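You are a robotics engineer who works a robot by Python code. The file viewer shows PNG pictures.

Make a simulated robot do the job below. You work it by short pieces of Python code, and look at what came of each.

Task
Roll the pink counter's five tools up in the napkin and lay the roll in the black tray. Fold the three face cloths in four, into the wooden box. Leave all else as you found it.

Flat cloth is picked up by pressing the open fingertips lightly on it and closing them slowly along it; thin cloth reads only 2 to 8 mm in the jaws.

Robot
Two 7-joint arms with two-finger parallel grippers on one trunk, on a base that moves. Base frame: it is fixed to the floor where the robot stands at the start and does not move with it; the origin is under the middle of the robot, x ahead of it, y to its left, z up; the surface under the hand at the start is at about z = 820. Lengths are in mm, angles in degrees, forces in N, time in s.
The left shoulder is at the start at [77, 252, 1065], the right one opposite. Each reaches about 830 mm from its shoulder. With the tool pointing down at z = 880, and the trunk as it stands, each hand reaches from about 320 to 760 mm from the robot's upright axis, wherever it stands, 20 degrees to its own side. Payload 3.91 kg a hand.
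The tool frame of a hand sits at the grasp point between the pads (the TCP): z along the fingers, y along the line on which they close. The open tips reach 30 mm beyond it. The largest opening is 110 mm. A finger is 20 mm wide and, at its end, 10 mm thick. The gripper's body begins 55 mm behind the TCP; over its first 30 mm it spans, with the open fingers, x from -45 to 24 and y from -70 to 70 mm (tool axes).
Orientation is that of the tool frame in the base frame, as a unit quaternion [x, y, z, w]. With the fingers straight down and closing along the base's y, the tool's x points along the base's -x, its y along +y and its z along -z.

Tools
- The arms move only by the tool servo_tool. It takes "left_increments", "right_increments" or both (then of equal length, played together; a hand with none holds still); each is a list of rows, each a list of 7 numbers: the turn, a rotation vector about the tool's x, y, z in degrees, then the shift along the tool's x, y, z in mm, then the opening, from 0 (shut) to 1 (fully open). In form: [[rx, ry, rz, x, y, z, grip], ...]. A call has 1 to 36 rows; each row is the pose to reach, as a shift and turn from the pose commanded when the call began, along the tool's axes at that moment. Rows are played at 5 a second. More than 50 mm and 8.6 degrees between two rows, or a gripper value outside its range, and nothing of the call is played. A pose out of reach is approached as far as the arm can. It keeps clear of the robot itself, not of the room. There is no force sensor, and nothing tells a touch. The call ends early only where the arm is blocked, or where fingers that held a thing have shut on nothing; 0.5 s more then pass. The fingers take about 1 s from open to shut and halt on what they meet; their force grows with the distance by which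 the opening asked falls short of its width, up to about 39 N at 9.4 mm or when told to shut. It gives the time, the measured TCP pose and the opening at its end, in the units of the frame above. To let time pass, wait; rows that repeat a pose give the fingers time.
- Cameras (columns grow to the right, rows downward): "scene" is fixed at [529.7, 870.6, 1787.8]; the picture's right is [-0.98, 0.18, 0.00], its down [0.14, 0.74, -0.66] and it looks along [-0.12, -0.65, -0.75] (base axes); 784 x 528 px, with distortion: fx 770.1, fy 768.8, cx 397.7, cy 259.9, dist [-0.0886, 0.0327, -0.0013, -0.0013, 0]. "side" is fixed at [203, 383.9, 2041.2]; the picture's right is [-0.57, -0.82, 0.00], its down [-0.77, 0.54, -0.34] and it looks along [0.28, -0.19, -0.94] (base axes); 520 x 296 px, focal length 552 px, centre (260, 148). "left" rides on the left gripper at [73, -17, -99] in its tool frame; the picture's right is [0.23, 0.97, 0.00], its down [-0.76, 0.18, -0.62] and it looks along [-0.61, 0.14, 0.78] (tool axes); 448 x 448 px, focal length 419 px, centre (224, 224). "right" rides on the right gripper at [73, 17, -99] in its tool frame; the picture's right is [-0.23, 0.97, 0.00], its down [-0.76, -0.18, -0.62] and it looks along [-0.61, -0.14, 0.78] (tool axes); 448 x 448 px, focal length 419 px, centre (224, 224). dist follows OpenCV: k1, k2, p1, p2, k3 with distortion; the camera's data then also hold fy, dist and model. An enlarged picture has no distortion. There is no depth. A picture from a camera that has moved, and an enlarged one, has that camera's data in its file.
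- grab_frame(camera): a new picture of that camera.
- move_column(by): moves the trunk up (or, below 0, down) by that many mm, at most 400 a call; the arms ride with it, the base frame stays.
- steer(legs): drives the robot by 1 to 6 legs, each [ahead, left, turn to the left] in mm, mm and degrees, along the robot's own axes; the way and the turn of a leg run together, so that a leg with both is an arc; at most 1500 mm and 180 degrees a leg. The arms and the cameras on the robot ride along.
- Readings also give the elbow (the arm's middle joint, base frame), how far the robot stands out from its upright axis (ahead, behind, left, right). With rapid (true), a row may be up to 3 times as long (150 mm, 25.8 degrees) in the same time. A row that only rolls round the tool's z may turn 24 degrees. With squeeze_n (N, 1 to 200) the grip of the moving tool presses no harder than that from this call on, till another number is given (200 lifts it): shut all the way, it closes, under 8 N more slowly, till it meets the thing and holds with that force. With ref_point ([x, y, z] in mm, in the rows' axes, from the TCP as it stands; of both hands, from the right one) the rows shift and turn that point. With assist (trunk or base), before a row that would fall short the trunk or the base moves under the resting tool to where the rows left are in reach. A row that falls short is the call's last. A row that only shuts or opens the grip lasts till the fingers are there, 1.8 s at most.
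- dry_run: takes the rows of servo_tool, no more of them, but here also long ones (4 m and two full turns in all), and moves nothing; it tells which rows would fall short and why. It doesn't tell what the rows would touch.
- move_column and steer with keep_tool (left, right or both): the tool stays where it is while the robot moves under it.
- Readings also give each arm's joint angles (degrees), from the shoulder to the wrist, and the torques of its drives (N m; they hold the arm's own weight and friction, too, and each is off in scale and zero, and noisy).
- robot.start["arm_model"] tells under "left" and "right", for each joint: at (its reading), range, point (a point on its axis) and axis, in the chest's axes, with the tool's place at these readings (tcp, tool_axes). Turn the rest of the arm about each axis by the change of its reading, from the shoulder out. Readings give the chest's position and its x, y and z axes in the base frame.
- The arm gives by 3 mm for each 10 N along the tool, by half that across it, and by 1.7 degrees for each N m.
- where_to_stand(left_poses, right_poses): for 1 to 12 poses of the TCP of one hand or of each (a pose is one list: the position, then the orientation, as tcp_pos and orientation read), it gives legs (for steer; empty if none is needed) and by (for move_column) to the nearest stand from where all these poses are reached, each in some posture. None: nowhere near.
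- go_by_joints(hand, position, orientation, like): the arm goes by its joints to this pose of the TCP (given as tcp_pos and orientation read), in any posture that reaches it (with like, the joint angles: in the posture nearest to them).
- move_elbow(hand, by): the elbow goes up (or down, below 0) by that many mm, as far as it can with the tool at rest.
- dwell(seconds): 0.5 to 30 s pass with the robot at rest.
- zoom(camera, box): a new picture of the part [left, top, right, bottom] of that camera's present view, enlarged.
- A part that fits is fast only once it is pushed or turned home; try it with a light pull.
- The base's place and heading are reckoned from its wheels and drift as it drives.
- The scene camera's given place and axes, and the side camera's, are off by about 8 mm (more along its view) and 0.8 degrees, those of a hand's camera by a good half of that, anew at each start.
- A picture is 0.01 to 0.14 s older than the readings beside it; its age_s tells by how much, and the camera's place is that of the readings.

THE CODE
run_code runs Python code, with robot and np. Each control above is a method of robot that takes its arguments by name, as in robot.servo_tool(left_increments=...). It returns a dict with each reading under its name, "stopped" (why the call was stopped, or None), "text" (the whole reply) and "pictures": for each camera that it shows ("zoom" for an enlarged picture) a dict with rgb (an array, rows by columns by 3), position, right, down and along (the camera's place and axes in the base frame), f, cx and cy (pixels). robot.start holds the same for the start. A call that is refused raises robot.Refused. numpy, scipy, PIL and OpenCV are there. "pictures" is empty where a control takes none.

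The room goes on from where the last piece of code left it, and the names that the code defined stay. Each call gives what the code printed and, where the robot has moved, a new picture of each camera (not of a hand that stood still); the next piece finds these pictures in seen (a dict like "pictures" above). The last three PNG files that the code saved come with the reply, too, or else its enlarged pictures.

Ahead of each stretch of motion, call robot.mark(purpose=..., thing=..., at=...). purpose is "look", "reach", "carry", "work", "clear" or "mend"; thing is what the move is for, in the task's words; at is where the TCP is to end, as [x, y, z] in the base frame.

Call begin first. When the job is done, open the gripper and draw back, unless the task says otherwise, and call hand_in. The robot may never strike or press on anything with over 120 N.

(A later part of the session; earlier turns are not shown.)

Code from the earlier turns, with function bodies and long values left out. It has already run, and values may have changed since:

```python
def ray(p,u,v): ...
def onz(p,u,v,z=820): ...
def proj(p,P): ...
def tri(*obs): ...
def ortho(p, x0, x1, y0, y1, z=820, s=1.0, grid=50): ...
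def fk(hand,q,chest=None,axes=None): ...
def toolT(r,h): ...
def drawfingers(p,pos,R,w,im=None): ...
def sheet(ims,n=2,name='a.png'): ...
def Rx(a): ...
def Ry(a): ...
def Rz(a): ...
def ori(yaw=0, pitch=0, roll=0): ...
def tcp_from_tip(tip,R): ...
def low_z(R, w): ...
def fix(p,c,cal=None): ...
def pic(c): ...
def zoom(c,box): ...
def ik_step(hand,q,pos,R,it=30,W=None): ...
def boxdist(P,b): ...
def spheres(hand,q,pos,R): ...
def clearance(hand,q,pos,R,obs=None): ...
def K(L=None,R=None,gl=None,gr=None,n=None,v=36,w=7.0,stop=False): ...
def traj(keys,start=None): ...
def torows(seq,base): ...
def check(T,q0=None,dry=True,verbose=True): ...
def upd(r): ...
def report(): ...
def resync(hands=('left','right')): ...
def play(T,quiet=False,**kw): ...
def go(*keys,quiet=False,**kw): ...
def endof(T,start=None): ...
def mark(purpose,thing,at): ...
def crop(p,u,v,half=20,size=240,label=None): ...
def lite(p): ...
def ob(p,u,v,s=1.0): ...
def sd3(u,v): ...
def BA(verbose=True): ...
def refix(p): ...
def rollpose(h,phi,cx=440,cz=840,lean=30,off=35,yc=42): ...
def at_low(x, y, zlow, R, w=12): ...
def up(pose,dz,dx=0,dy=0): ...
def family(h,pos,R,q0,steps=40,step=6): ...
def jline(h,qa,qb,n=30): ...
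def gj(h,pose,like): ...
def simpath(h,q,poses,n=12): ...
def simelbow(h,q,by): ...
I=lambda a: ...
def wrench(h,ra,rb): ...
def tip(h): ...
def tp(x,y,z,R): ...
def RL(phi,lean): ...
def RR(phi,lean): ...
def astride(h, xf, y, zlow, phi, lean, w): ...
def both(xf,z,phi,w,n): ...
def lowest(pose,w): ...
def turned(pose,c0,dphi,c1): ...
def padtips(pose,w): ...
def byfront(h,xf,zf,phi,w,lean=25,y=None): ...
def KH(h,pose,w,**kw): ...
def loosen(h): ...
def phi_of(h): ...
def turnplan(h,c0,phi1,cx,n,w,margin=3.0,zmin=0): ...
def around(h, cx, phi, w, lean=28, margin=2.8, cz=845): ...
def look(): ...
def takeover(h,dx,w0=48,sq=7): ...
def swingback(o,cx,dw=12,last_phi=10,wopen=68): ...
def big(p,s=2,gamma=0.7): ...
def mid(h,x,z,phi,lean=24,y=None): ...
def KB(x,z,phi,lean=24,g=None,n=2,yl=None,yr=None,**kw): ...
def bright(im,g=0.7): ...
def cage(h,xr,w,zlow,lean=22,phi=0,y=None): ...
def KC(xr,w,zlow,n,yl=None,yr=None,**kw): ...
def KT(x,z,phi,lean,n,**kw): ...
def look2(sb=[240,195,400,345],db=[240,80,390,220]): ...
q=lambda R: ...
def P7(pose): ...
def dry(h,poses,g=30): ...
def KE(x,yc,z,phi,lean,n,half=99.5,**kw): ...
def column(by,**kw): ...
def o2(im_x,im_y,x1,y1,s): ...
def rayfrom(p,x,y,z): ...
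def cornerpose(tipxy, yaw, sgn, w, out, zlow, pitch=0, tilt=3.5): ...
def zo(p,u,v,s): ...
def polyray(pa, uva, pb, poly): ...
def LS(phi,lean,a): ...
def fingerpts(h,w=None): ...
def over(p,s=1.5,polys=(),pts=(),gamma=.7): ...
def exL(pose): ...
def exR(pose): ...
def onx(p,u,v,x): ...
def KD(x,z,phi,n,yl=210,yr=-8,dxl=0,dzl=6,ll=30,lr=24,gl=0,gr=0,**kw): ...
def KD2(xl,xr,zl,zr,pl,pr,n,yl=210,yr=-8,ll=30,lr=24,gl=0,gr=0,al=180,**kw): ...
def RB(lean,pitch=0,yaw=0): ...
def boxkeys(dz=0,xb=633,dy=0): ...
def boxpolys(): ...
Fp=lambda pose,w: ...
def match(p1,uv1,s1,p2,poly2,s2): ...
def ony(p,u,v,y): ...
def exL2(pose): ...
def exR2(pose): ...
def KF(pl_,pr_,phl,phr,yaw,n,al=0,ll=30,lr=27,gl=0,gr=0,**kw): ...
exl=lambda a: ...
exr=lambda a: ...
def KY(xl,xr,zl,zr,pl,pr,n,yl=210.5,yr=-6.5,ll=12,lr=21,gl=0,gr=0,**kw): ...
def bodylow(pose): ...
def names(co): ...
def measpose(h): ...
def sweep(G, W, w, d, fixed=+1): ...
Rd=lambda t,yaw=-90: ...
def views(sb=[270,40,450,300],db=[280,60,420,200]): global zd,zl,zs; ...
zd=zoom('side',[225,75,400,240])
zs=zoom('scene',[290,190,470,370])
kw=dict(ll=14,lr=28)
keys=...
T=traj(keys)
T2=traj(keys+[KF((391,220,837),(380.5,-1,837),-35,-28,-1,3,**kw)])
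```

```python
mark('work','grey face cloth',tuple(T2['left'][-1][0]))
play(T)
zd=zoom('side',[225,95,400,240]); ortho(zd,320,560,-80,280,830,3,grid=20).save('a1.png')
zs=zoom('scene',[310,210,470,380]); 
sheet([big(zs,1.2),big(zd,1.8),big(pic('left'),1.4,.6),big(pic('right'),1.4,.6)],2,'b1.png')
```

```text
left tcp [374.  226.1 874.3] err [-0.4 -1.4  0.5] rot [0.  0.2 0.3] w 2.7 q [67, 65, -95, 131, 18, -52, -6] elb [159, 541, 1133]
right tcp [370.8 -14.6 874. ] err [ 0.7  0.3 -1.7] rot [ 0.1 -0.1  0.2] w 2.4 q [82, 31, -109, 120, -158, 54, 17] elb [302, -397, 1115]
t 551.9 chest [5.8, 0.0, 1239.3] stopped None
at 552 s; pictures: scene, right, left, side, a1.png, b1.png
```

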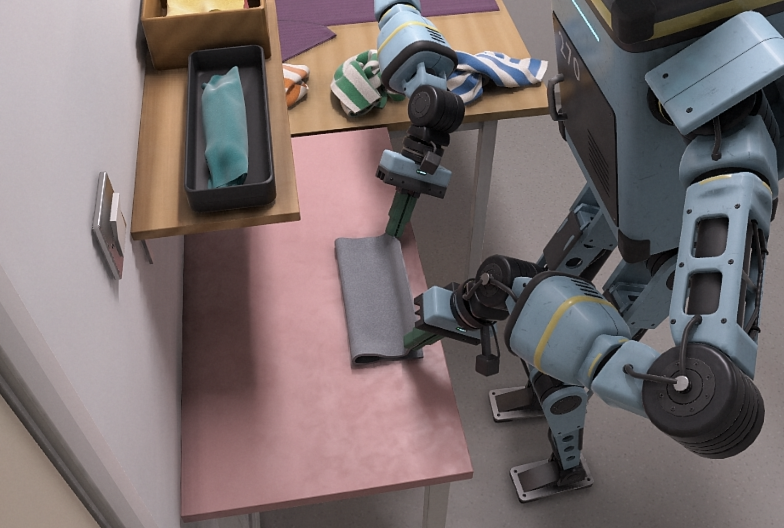

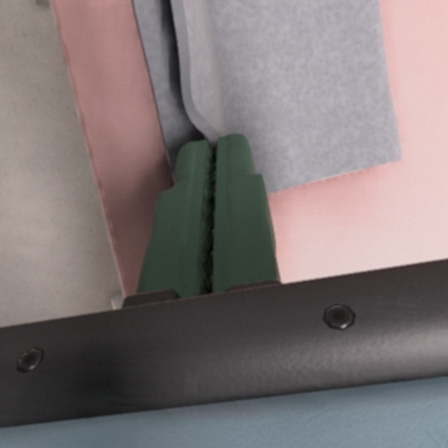

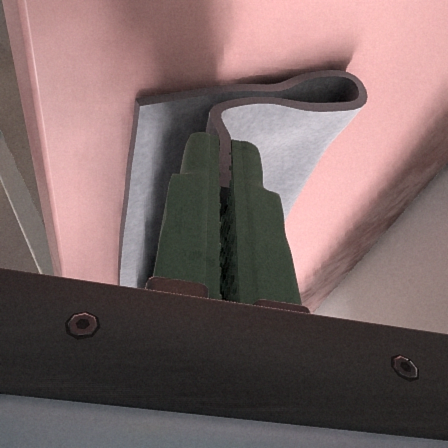

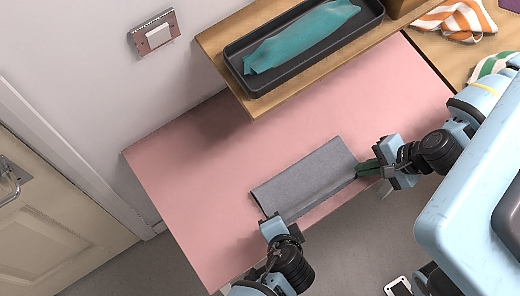

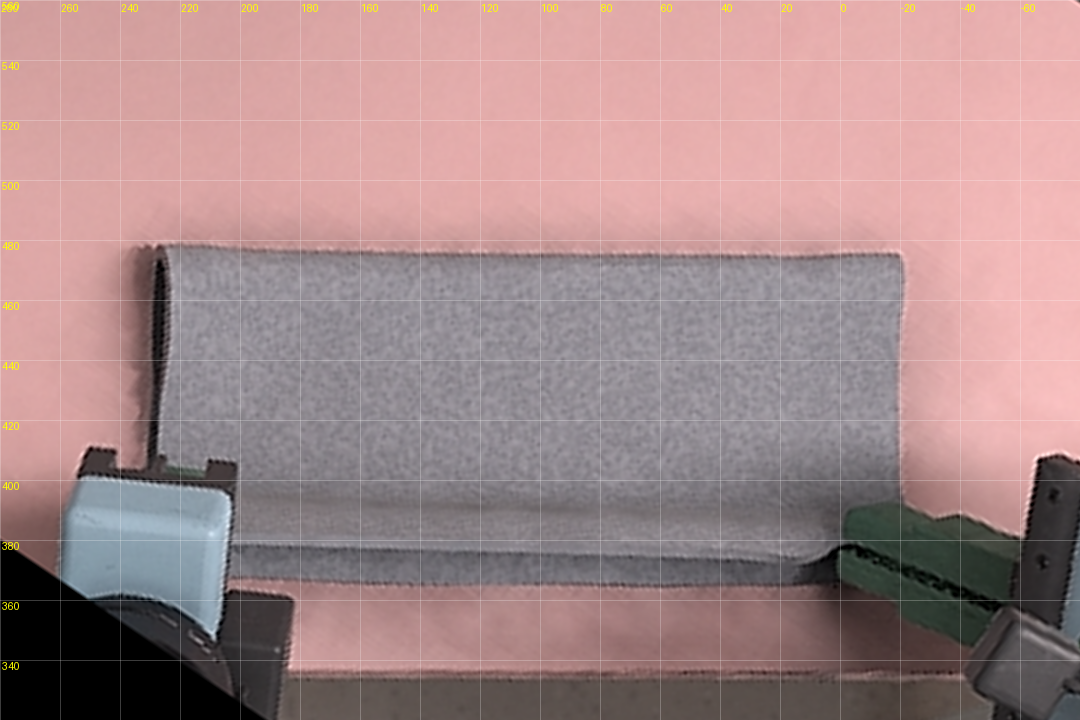

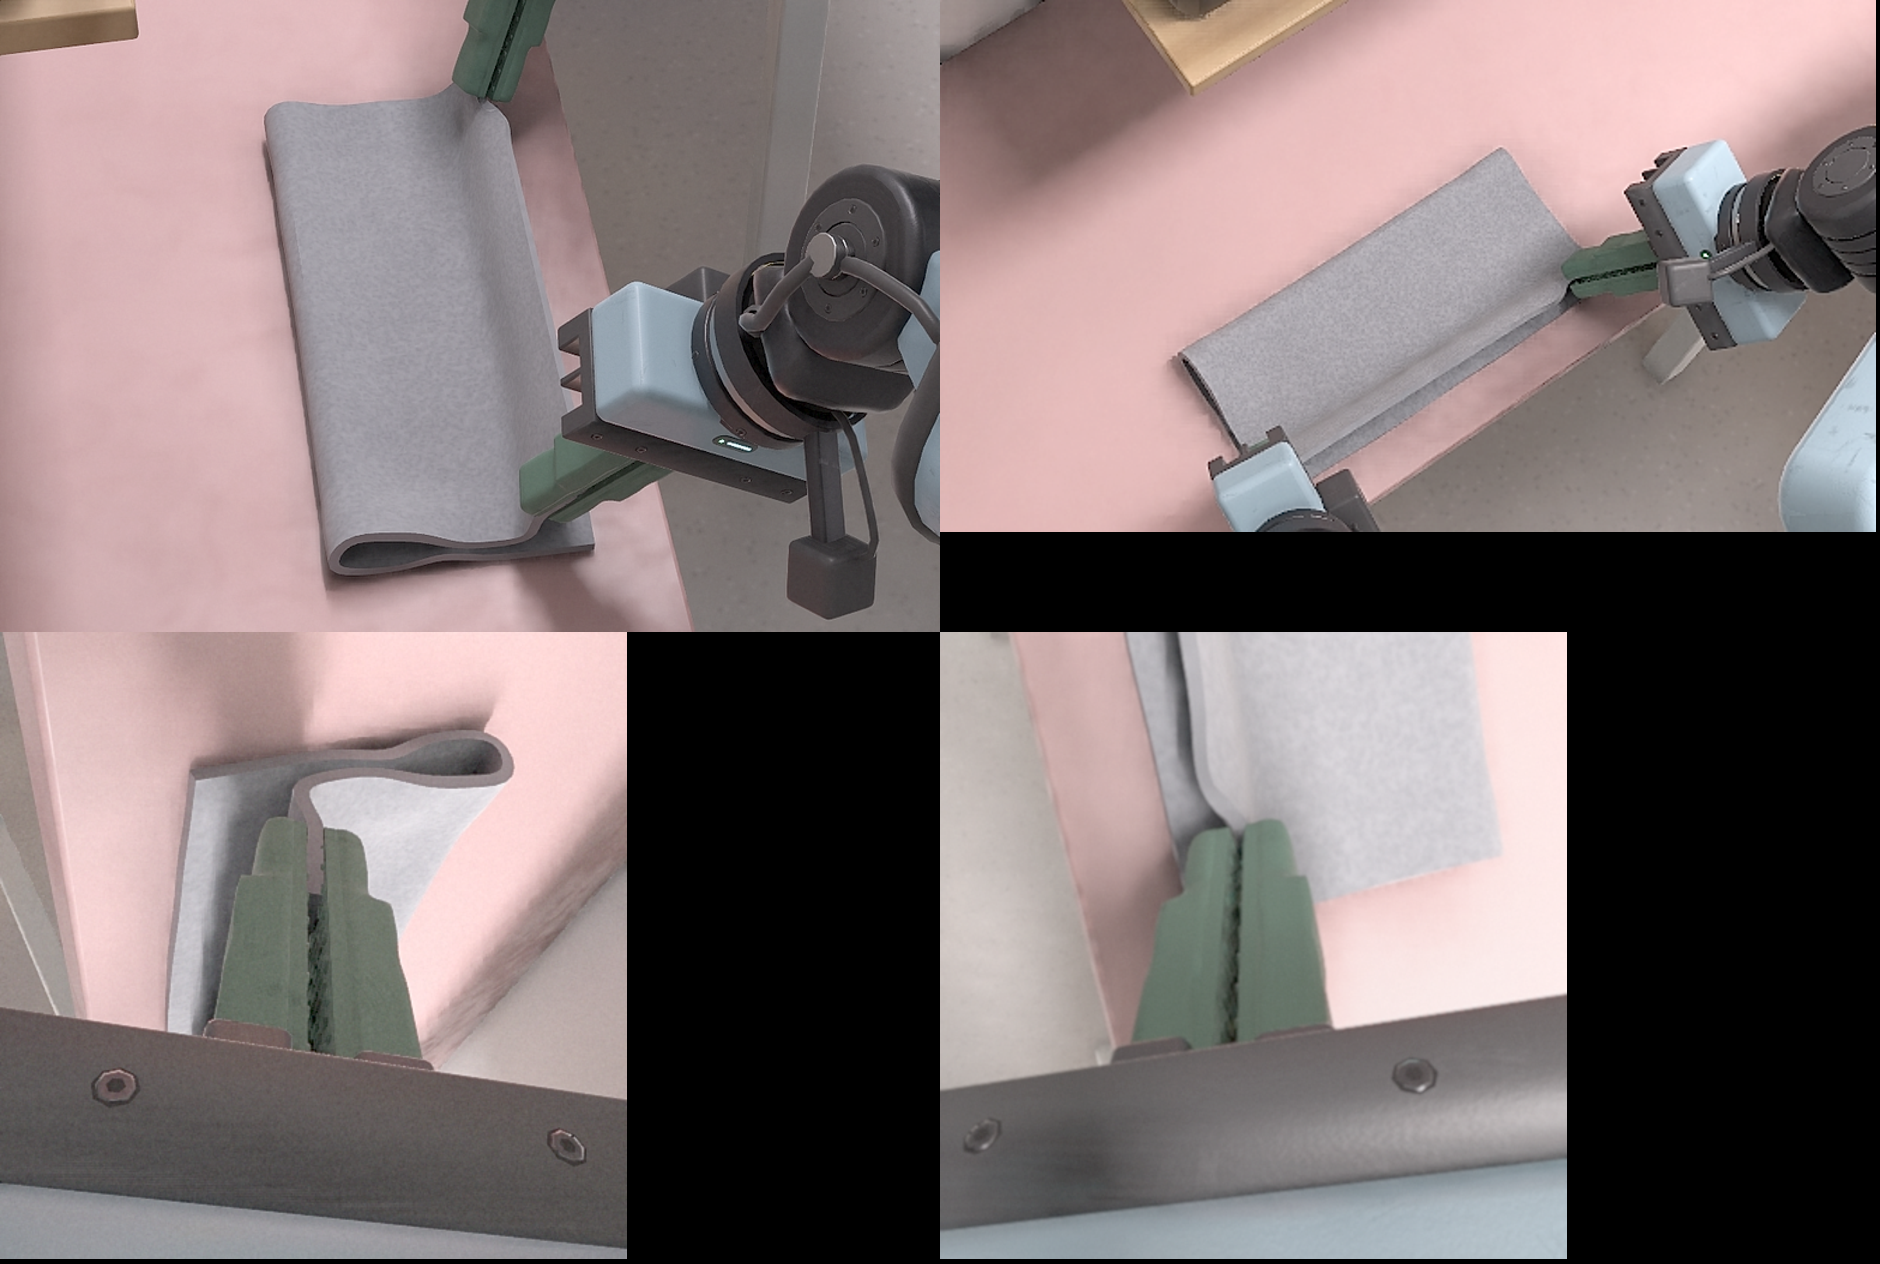

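```python
keys=[KF((400,220.5,845),(390,-1,845),-35,-28,-1,2,**kw),KF((398,221,834),(388,-1,834),-35,-28,-1,4,**kw)]
T=traj(keys); check(T,dry=False)
play(T)
zd=zoom('side',[225,95,400,240]); ortho(zd,320,560,-80,280,830,3,grid=20).save('a1.png')
zs=zoom('scene',[330,310,440,380]); 
sheet([big(zs,1.2),big(zoom('scene',[315,205,425,275]),1.2),big(pic('left'),1.4,.6),big(pic('right'),1.4,.6)],2,'b1.png')
```

```text
left 6 rows; ikerr 0.1 q [66, 64, -95, 127, 16, -49, -6] elbow [161, 537, 1126] {'counter': (55, 'body', 5)}
right 6 rows; ikerr 0.1 q [80, 30, -108, 117, -159, 52, 16] elbow [298, -395, 1106] {'counter': (48, 'body', 5)}
left tcp [380.7 226.7 858.4] err [-0.7 -1.8  0.6] rot [-0.3  0.2  0.1] w 2.7 q [67, 63, -96, 127, 16, -49, -5] elb [164, 536, 1129]
right tcp [378.6 -14.1 860.3] err [1.  0.8 0.6] rot [ 0.2 -0.3  0.3] w 2.4 q [80, 30, -109, 117, -160, 51, 16] elb [299, -394, 1108]
t 553.4 chest [4.8, 0.1, 1240.4] stopped None
at 553 s; pictures: scene, right, left, side, a1.png, b1.png
```

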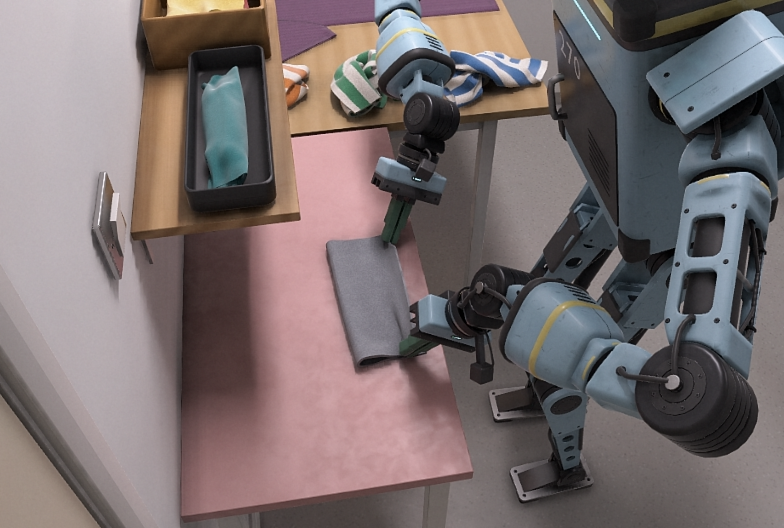

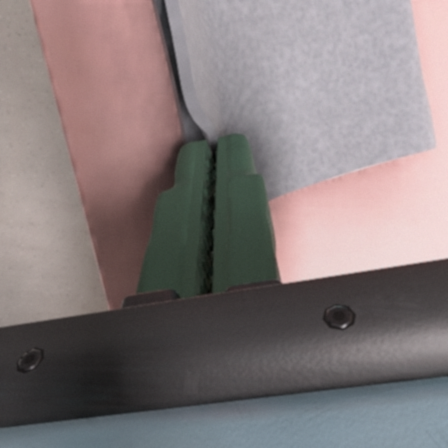

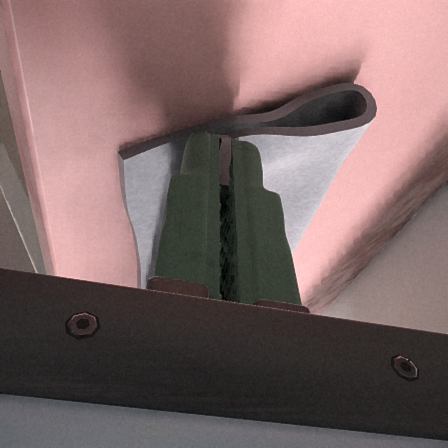

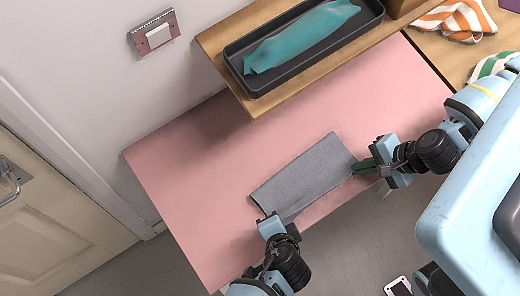

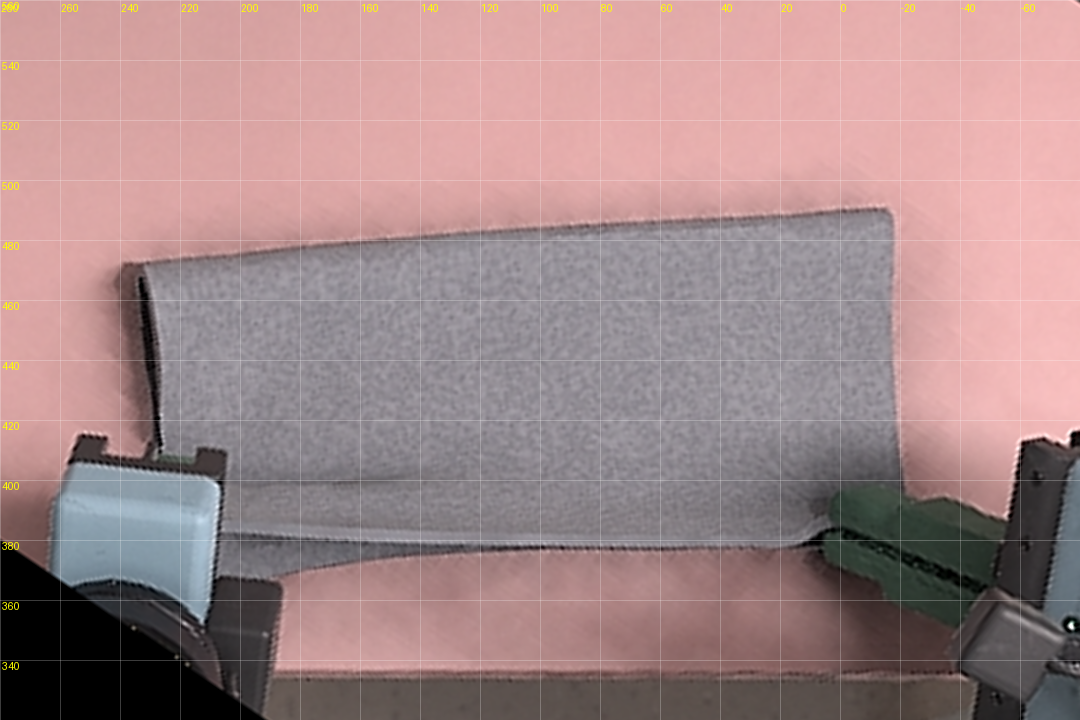

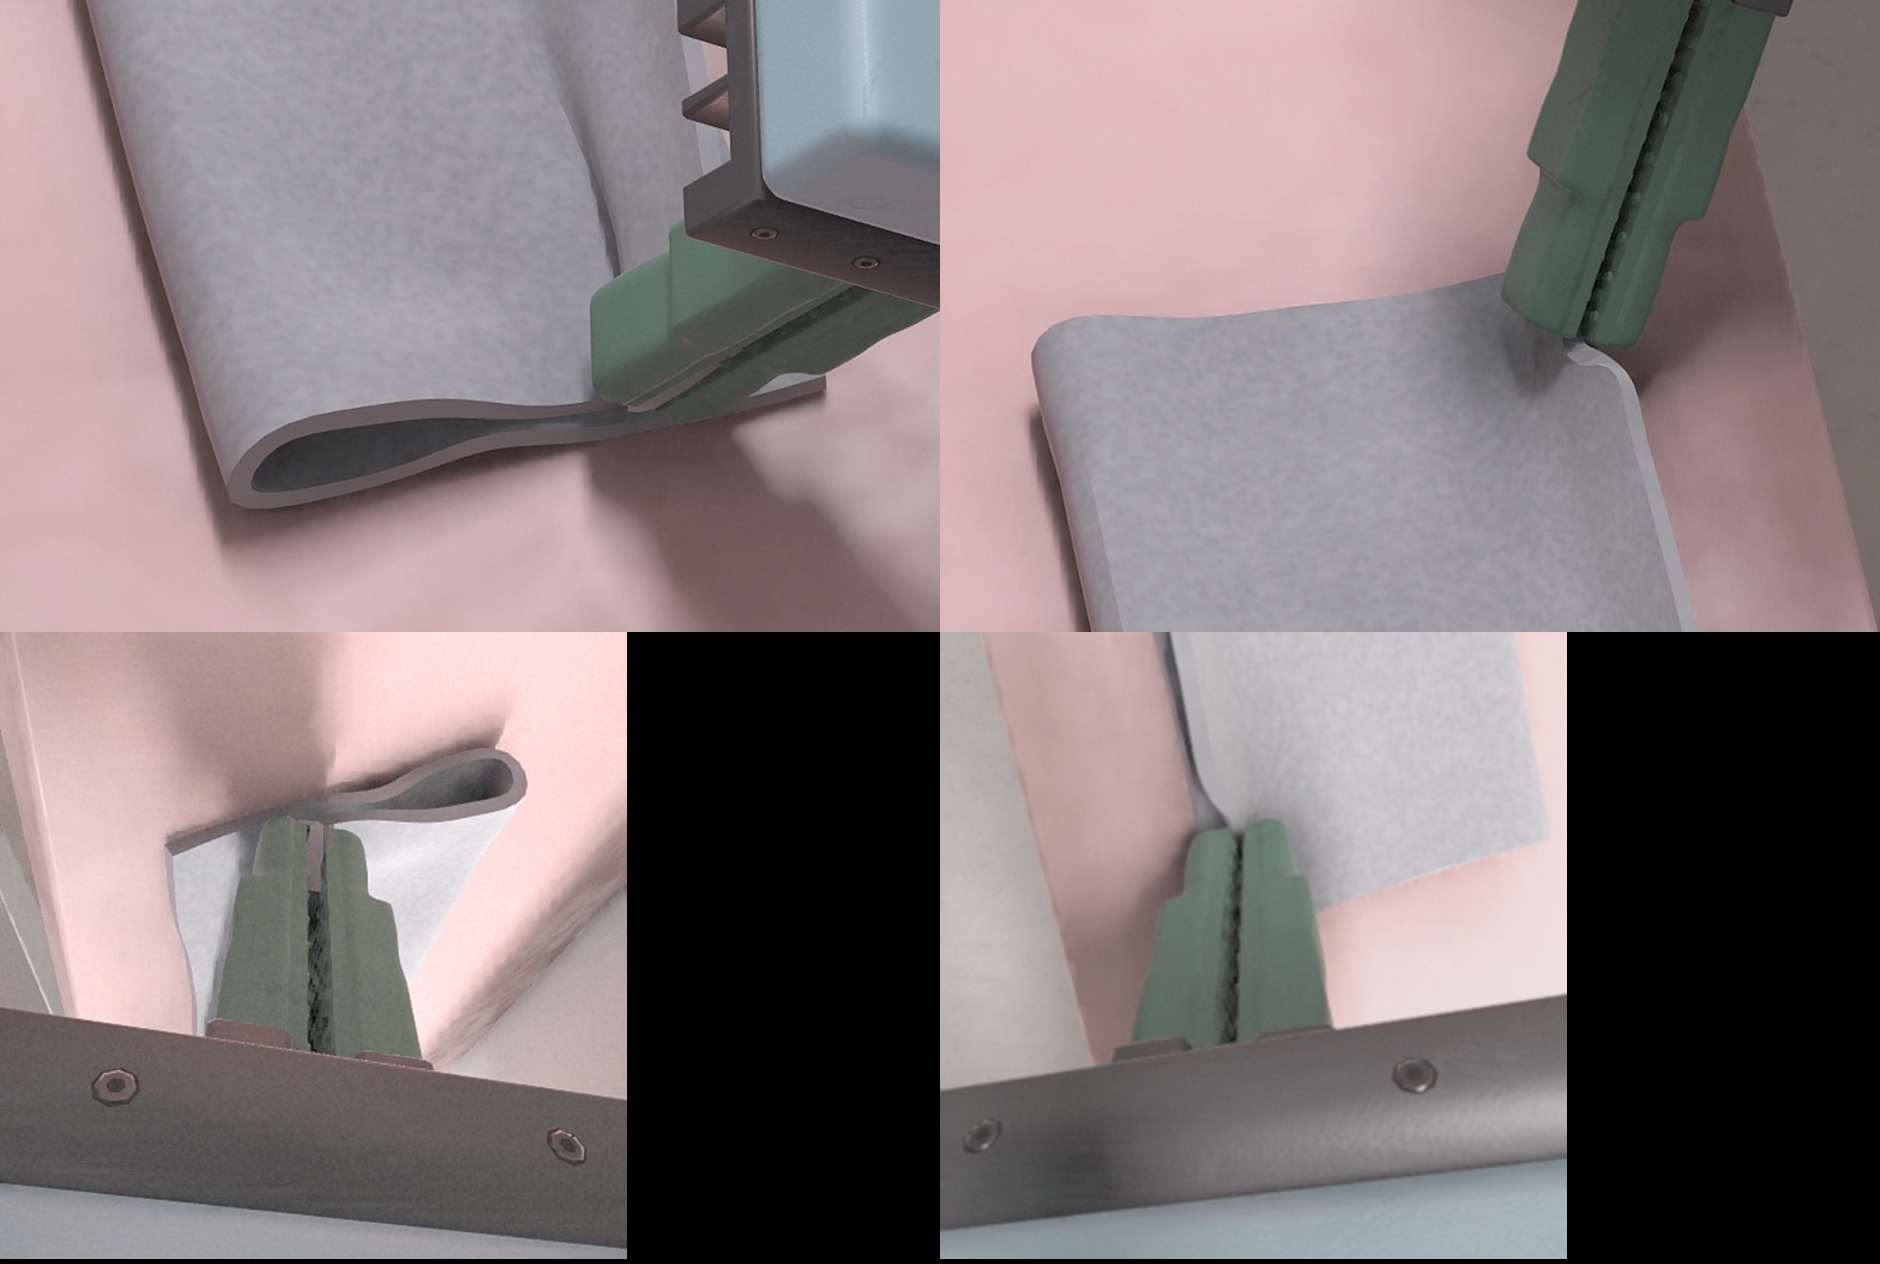

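```python
keys=[KF((402,221,862),(396,-1,860),-35,-28,0,3,**kw),KF((428,221,900),(428,-1,900),-35,-29,1,3,**kw),KF((468,221,926),(472,-1,928),-35,-30,2,5,**kw)]
T=traj(keys); check(T,dry=False)
mark('mend','grey face cloth',tuple(T['left'][-1][0]))
play(T)
zd=zoom('side',[225,95,400,240]); ortho(zd,320,560,-80,280,824,3,grid=20).save('a1.png')
zs=zoom('scene',[310,210,470,380]); ortho(zs,320,560,-80,280,824,3,grid=20).save('a2.png')
sheet([big(zs,1.2),big(zd,1.8),big(pic('left'),1.4,.6),big(pic('right'),1.4,.6)],2,'b1.png')
```

```text
left 11 rows; ikerr 0.2 q [81, 62, -91, 125, 38, -55, -14] elbow [194, 532, 1167] {'counter': (59, 'body', 0)}
right 11 rows; ikerr 0.2 q [97, 30, -107, 112, -136, 44, 3] elbow [323, -396, 1194] {'shelf': (50, 'body', 10), 'counter': (54, 'body', 0)}
left tcp [449.3 225.7 949.1] err [-1.8 -2.  -0.7] rot [0.1 0.3 0.1] w 2.7 q [82, 62, -91, 126, 39, -56, -14] elb [196, 532, 1166]
right tcp [461.  -15.4 950.8] err [-0.6  0.1 -2.4] rot [ 0.1 -0.  -0. ] w 2.4 q [97, 30, -107, 112, -137, 44, 4] elb [324, -396, 1191]
t 556.1 chest [6.6, -0.1, 1238.4] stopped None
at 556 s; pictures: scene, right, left, side, a1.png, a2.png, b1.png
```

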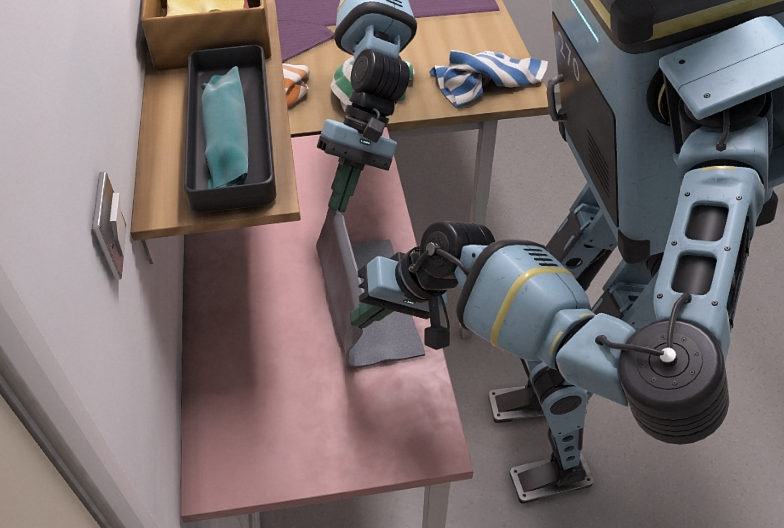

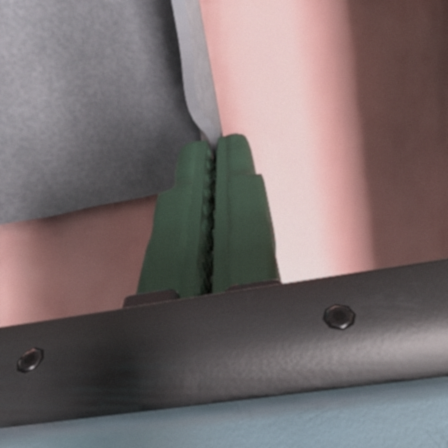

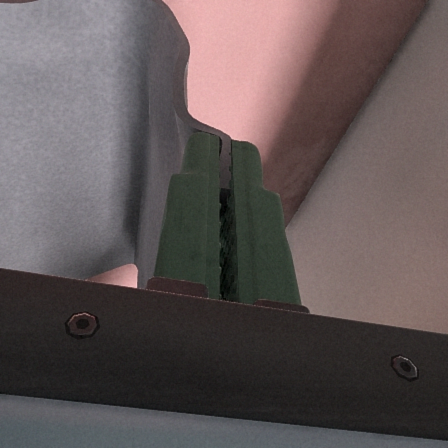

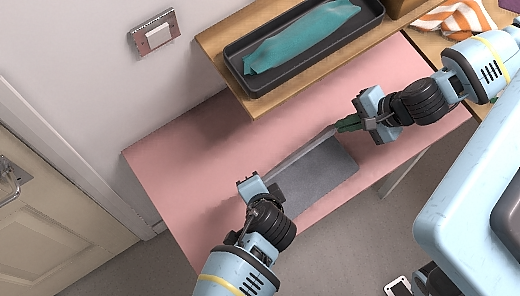

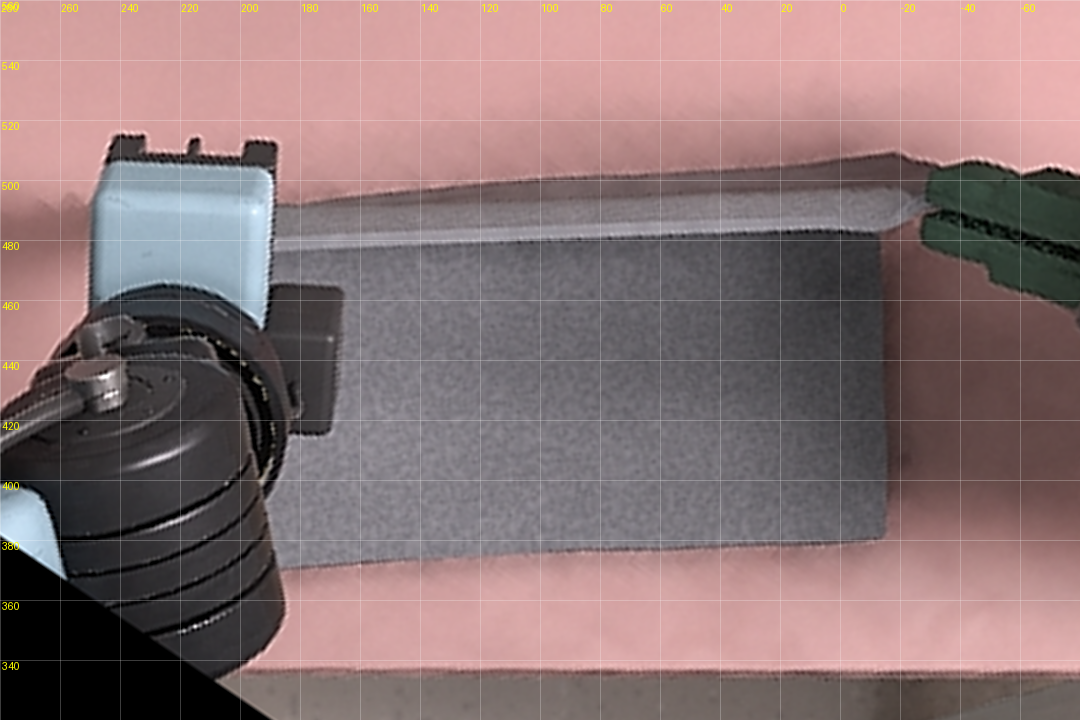

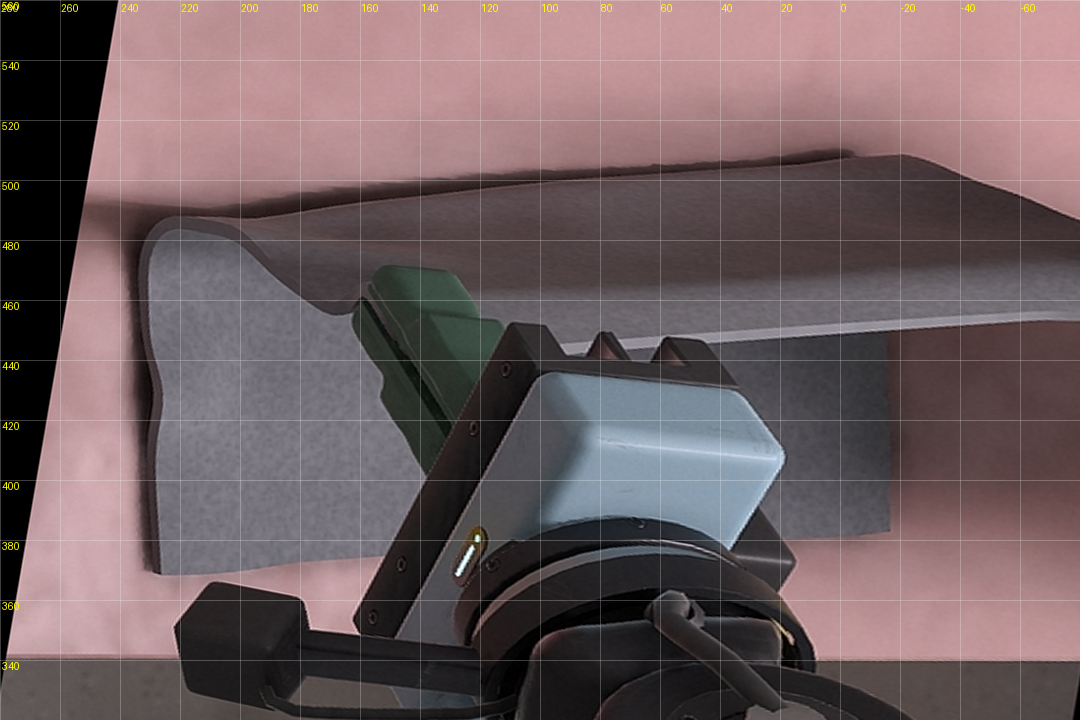

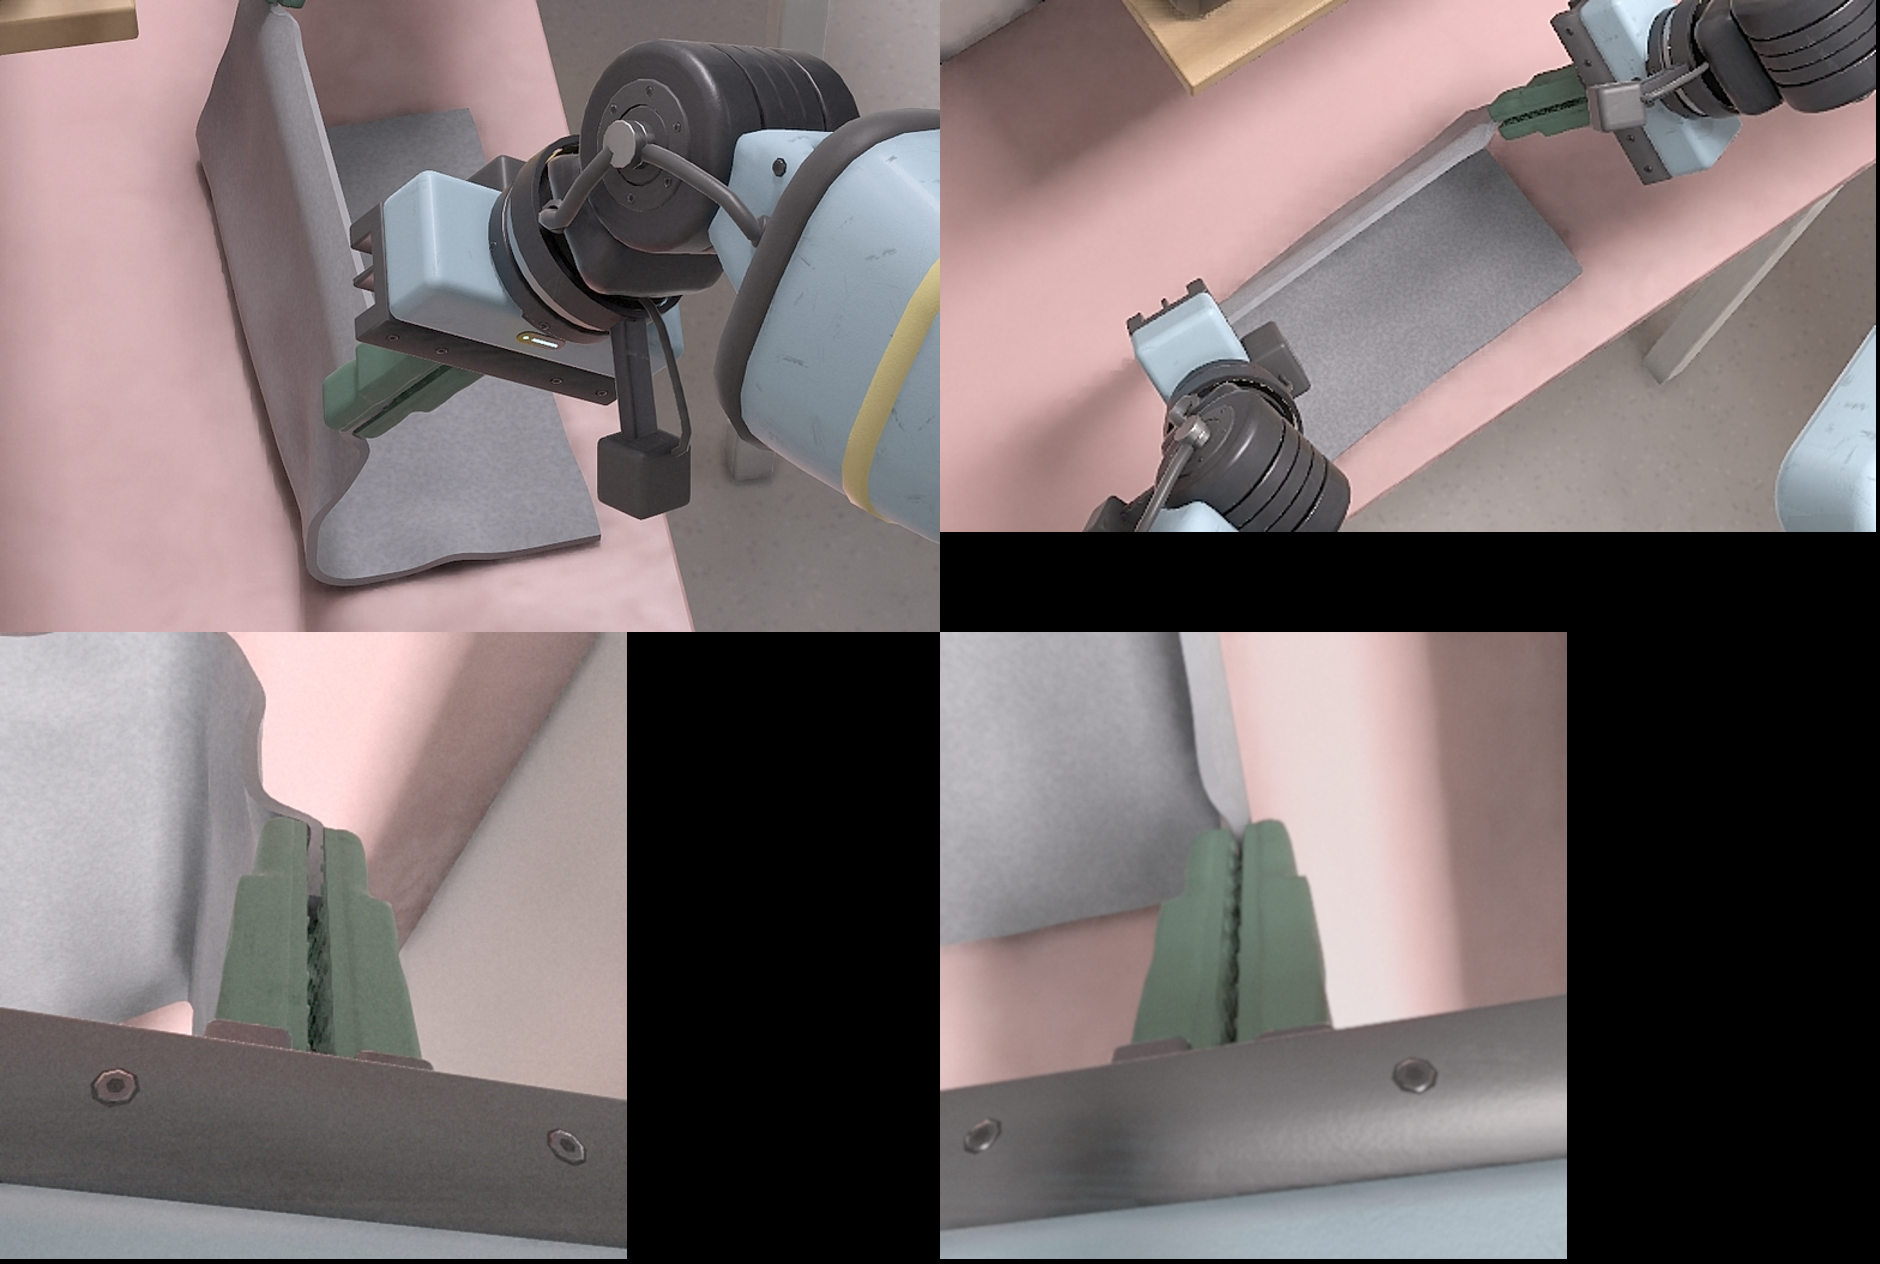

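```python
kw=dict(ll=4,lr=28)
keys=[KF((458,220,910),(467,-2,910),-35,-29,3,3,ll=9,lr=28),KF((437,220,890),(445,-2.5,890),-35,-29,3,2,**kw),KF((412,220,863),(419.5,-2.5,863),-35,-28,3,3,**kw),KF((398,220,847),(405,-2.5,848),-35,-28,3,3,**kw)]
T=traj(keys); check(T)
mark('work','grey face cloth',(372,222,862))
play(T)
zd=zoom('side',[225,95,400,240]); ortho(zd,320,560,-80,280,830,3,grid=20).save('a1.png')
zs=zoom('scene',[330,310,440,380]); 
sheet([big(zs,1.2),big(zoom('scene',[315,205,425,275]),1.2),big(pic('left'),1.4,.6),big(pic('right'),1.4,.6)],2,'b1.png')
```

```text
left 11 rows; ikerr 0.2 q [71, 57, -98, 131, 16, -71, 2] elbow [197, 514, 1117] {}
right 11 rows; ikerr 0.2 q [85, 31, -109, 116, -153, 47, 10] elbow [306, -400, 1127] {'shelf': (53, 'body', 0), 'counter': (57, 'body', 10)}
dry: every row is in reach
left tcp [379.9 219.6 871.4] err [-0.8 -1.6 -0.1] rot [-0.2 -0.  -0. ] w 2.7 q [70, 57, -97, 131, 16, -71, 2] elb [196, 514, 1116]
right tcp [395.9 -17.1 872. ] err [ 0.3  0.1 -1.7] rot [-0.2 -0.1  0.4] w 2.4 q [85, 31, -109, 116, -153, 46, 10] elb [306, -399, 1127]
t 558.8 chest [6.1, -0.0, 1239.1] stopped None
at 559 s; pictures: scene, right, left, side, a1.png, b1.png
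```

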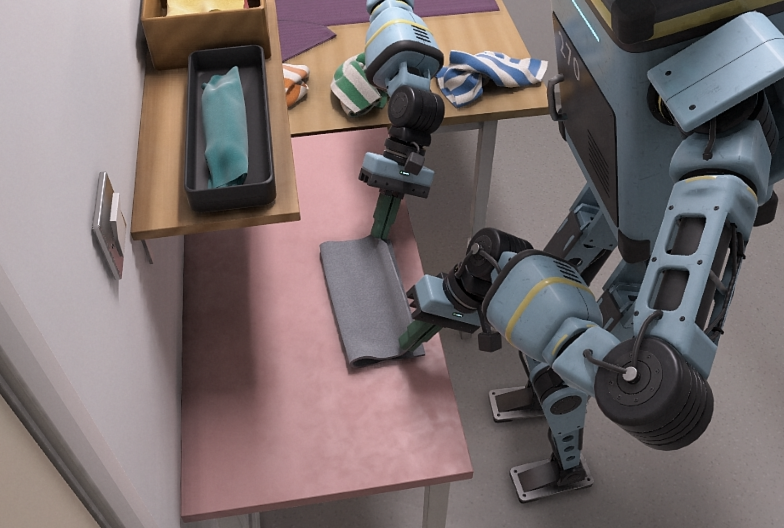

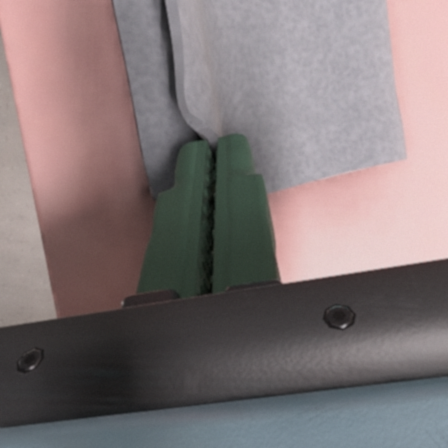

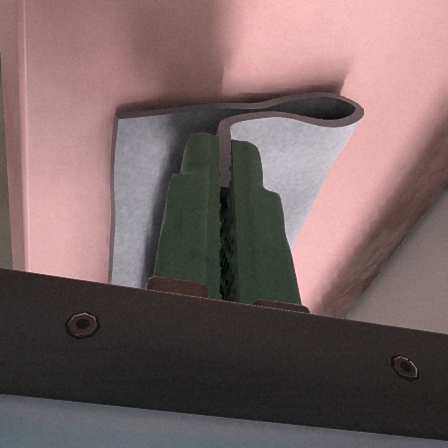

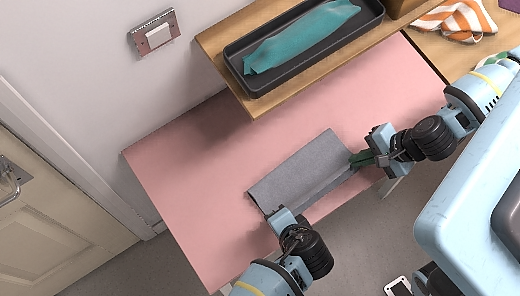

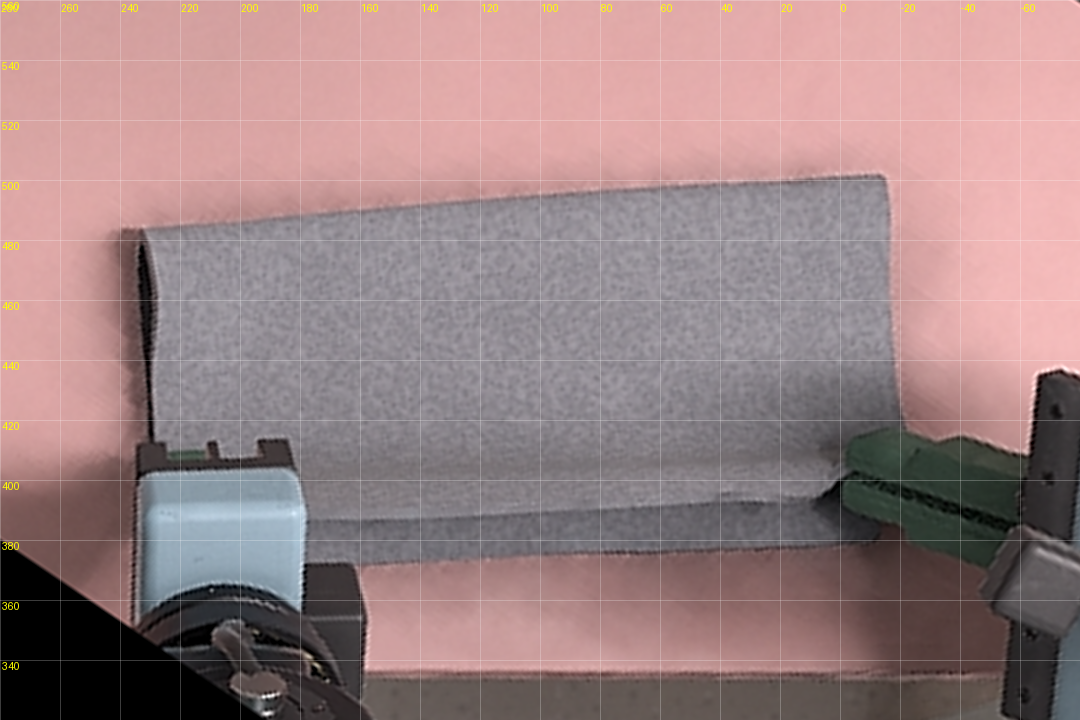

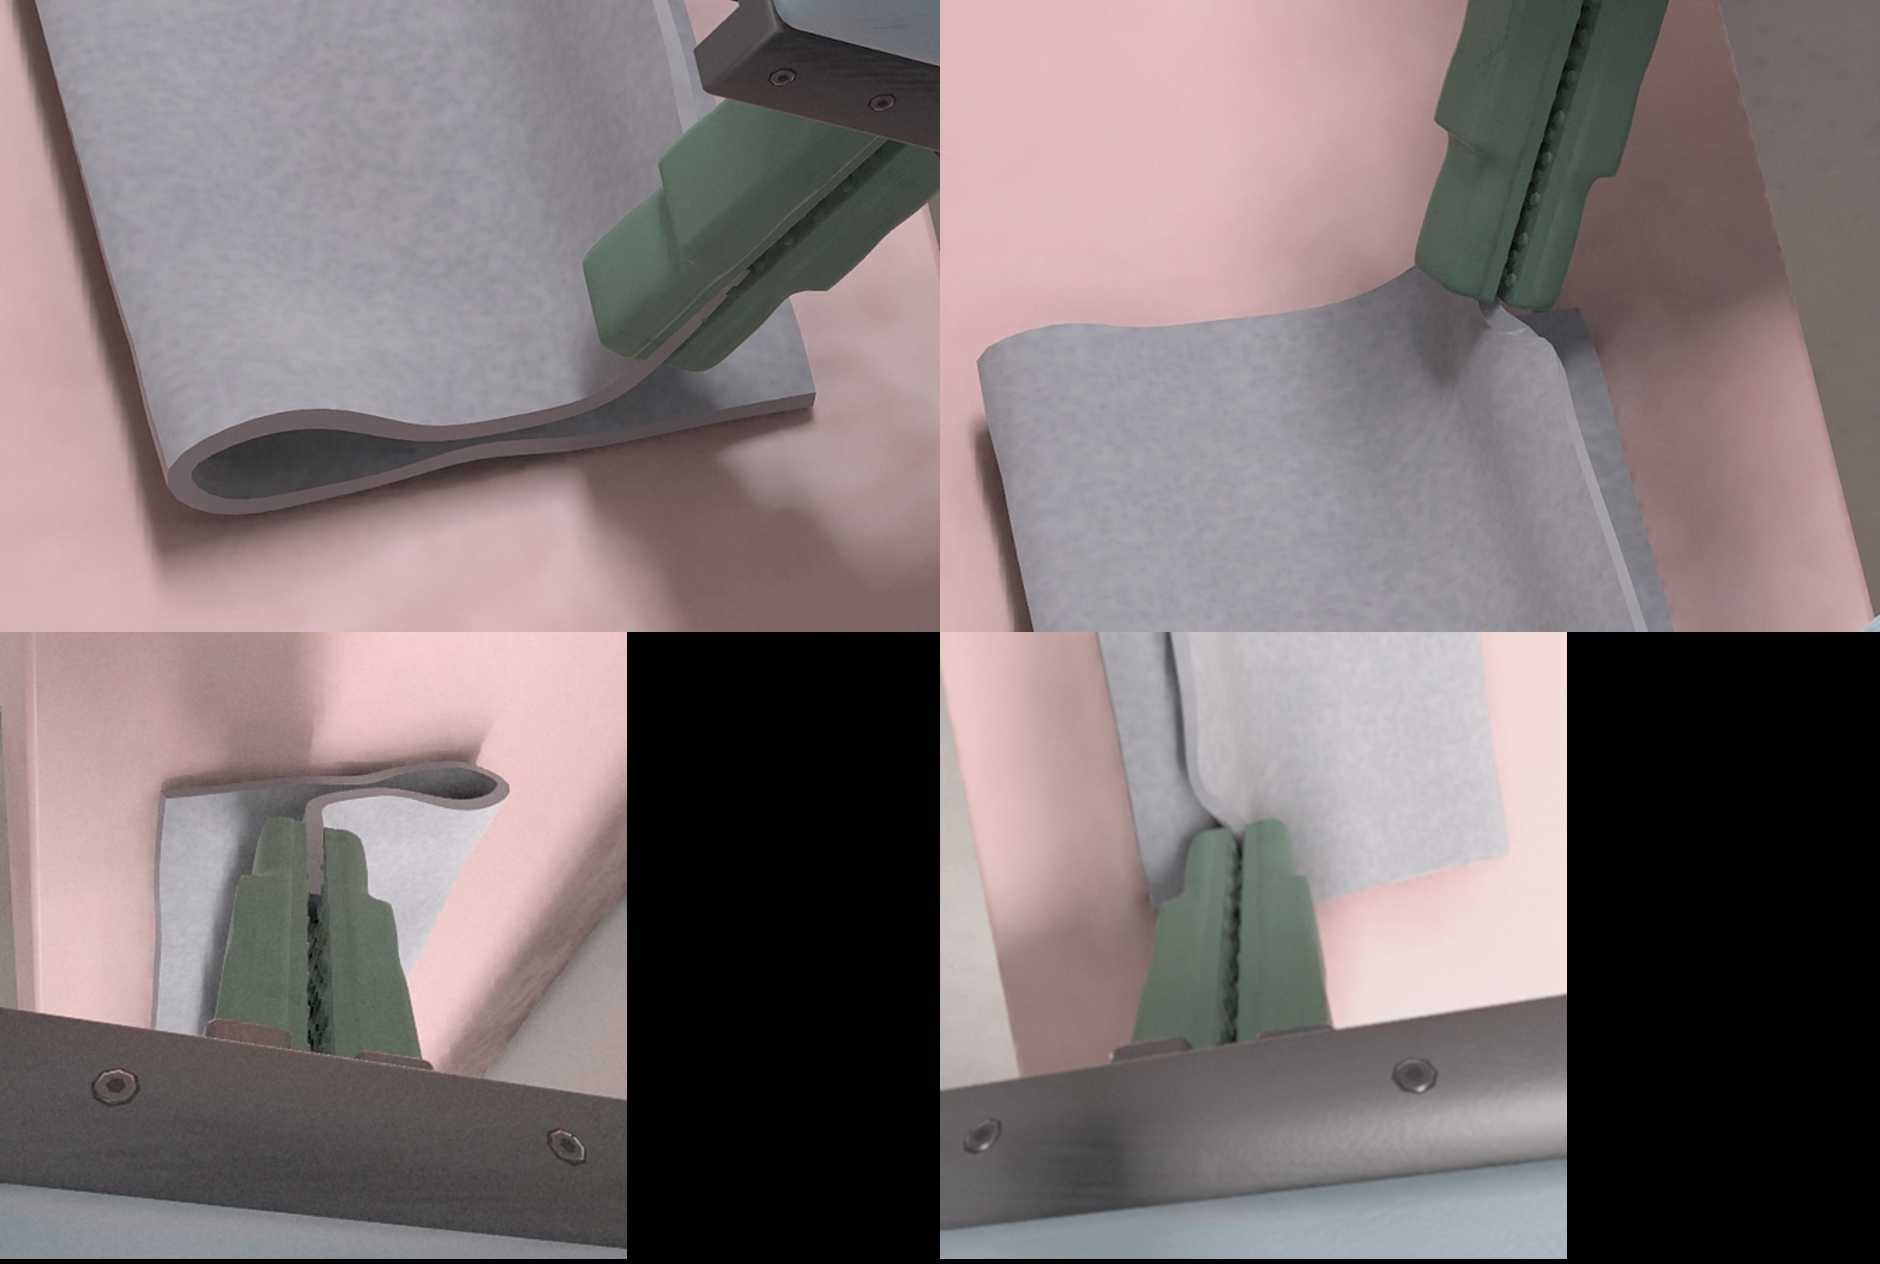

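```python
keys=[KF((394,220.5,843),(397,-2.5,846),-35,-28,3,2,**kw),KF((390,220.5,839),(393.5,-2.5,840),-35,-28,3,2,**kw)]
play(traj(keys),quiet=True)
loosen('left'); loosen('right')
keys=[KF((390,220.5,841),(393.5,-2.5,842),-35,-28,3,4,gl=14,gr=14,stop=True,**kw),KF((382,250,853),(385,-32,860),-35,-27,3,4,gl=14,gr=14,**kw),KF((385,290,900),(392,-40,915),-25,-15,3,4,gl=25,gr=36,ll=20,lr=20)]
T=traj(keys); check(T,dry=False)
mark('clear','grey face cloth',tuple(T['left'][-1][0]))
play(T)
zd=zoom('side',[225,95,400,240]); ortho(zd,320,560,-80,280,829,3,grid=20).save('a1.png')
zs=zoom('scene',[300,220,450,380]); big(zs,1.6).save('a2.png')
```

```text
left 12 rows; ikerr 0.2 q [81, 80, -97, 130, 55, -41, -30] elbow [102, 575, 1199] {}
right 12 rows; ikerr 0.2 q [102, 33, -110, 122, -120, 53, 3] elbow [319, -410, 1214] {'counter': (54, 'body', 0)}
left tcp [371.7 298.9 926.1] err [-0.9 -0.7  0.6] rot [-0.  -0.   0.4] w 25.8 q [80, 81, -96, 131, 54, -41, -30] elb [101, 575, 1198]
right tcp [388.5 -51.2 942.9] err [ 0.9 -0.6 -1.6] rot [-0.1 -0.1 -0.2] w 36.0 q [102, 33, -110, 121, -120, 53, 3] elb [320, -409, 1213]
t 567.9 chest [6.3, -0.2, 1238.8] stopped None
at 568 s; pictures: scene, right, left, side, a1.png, a2.png
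```

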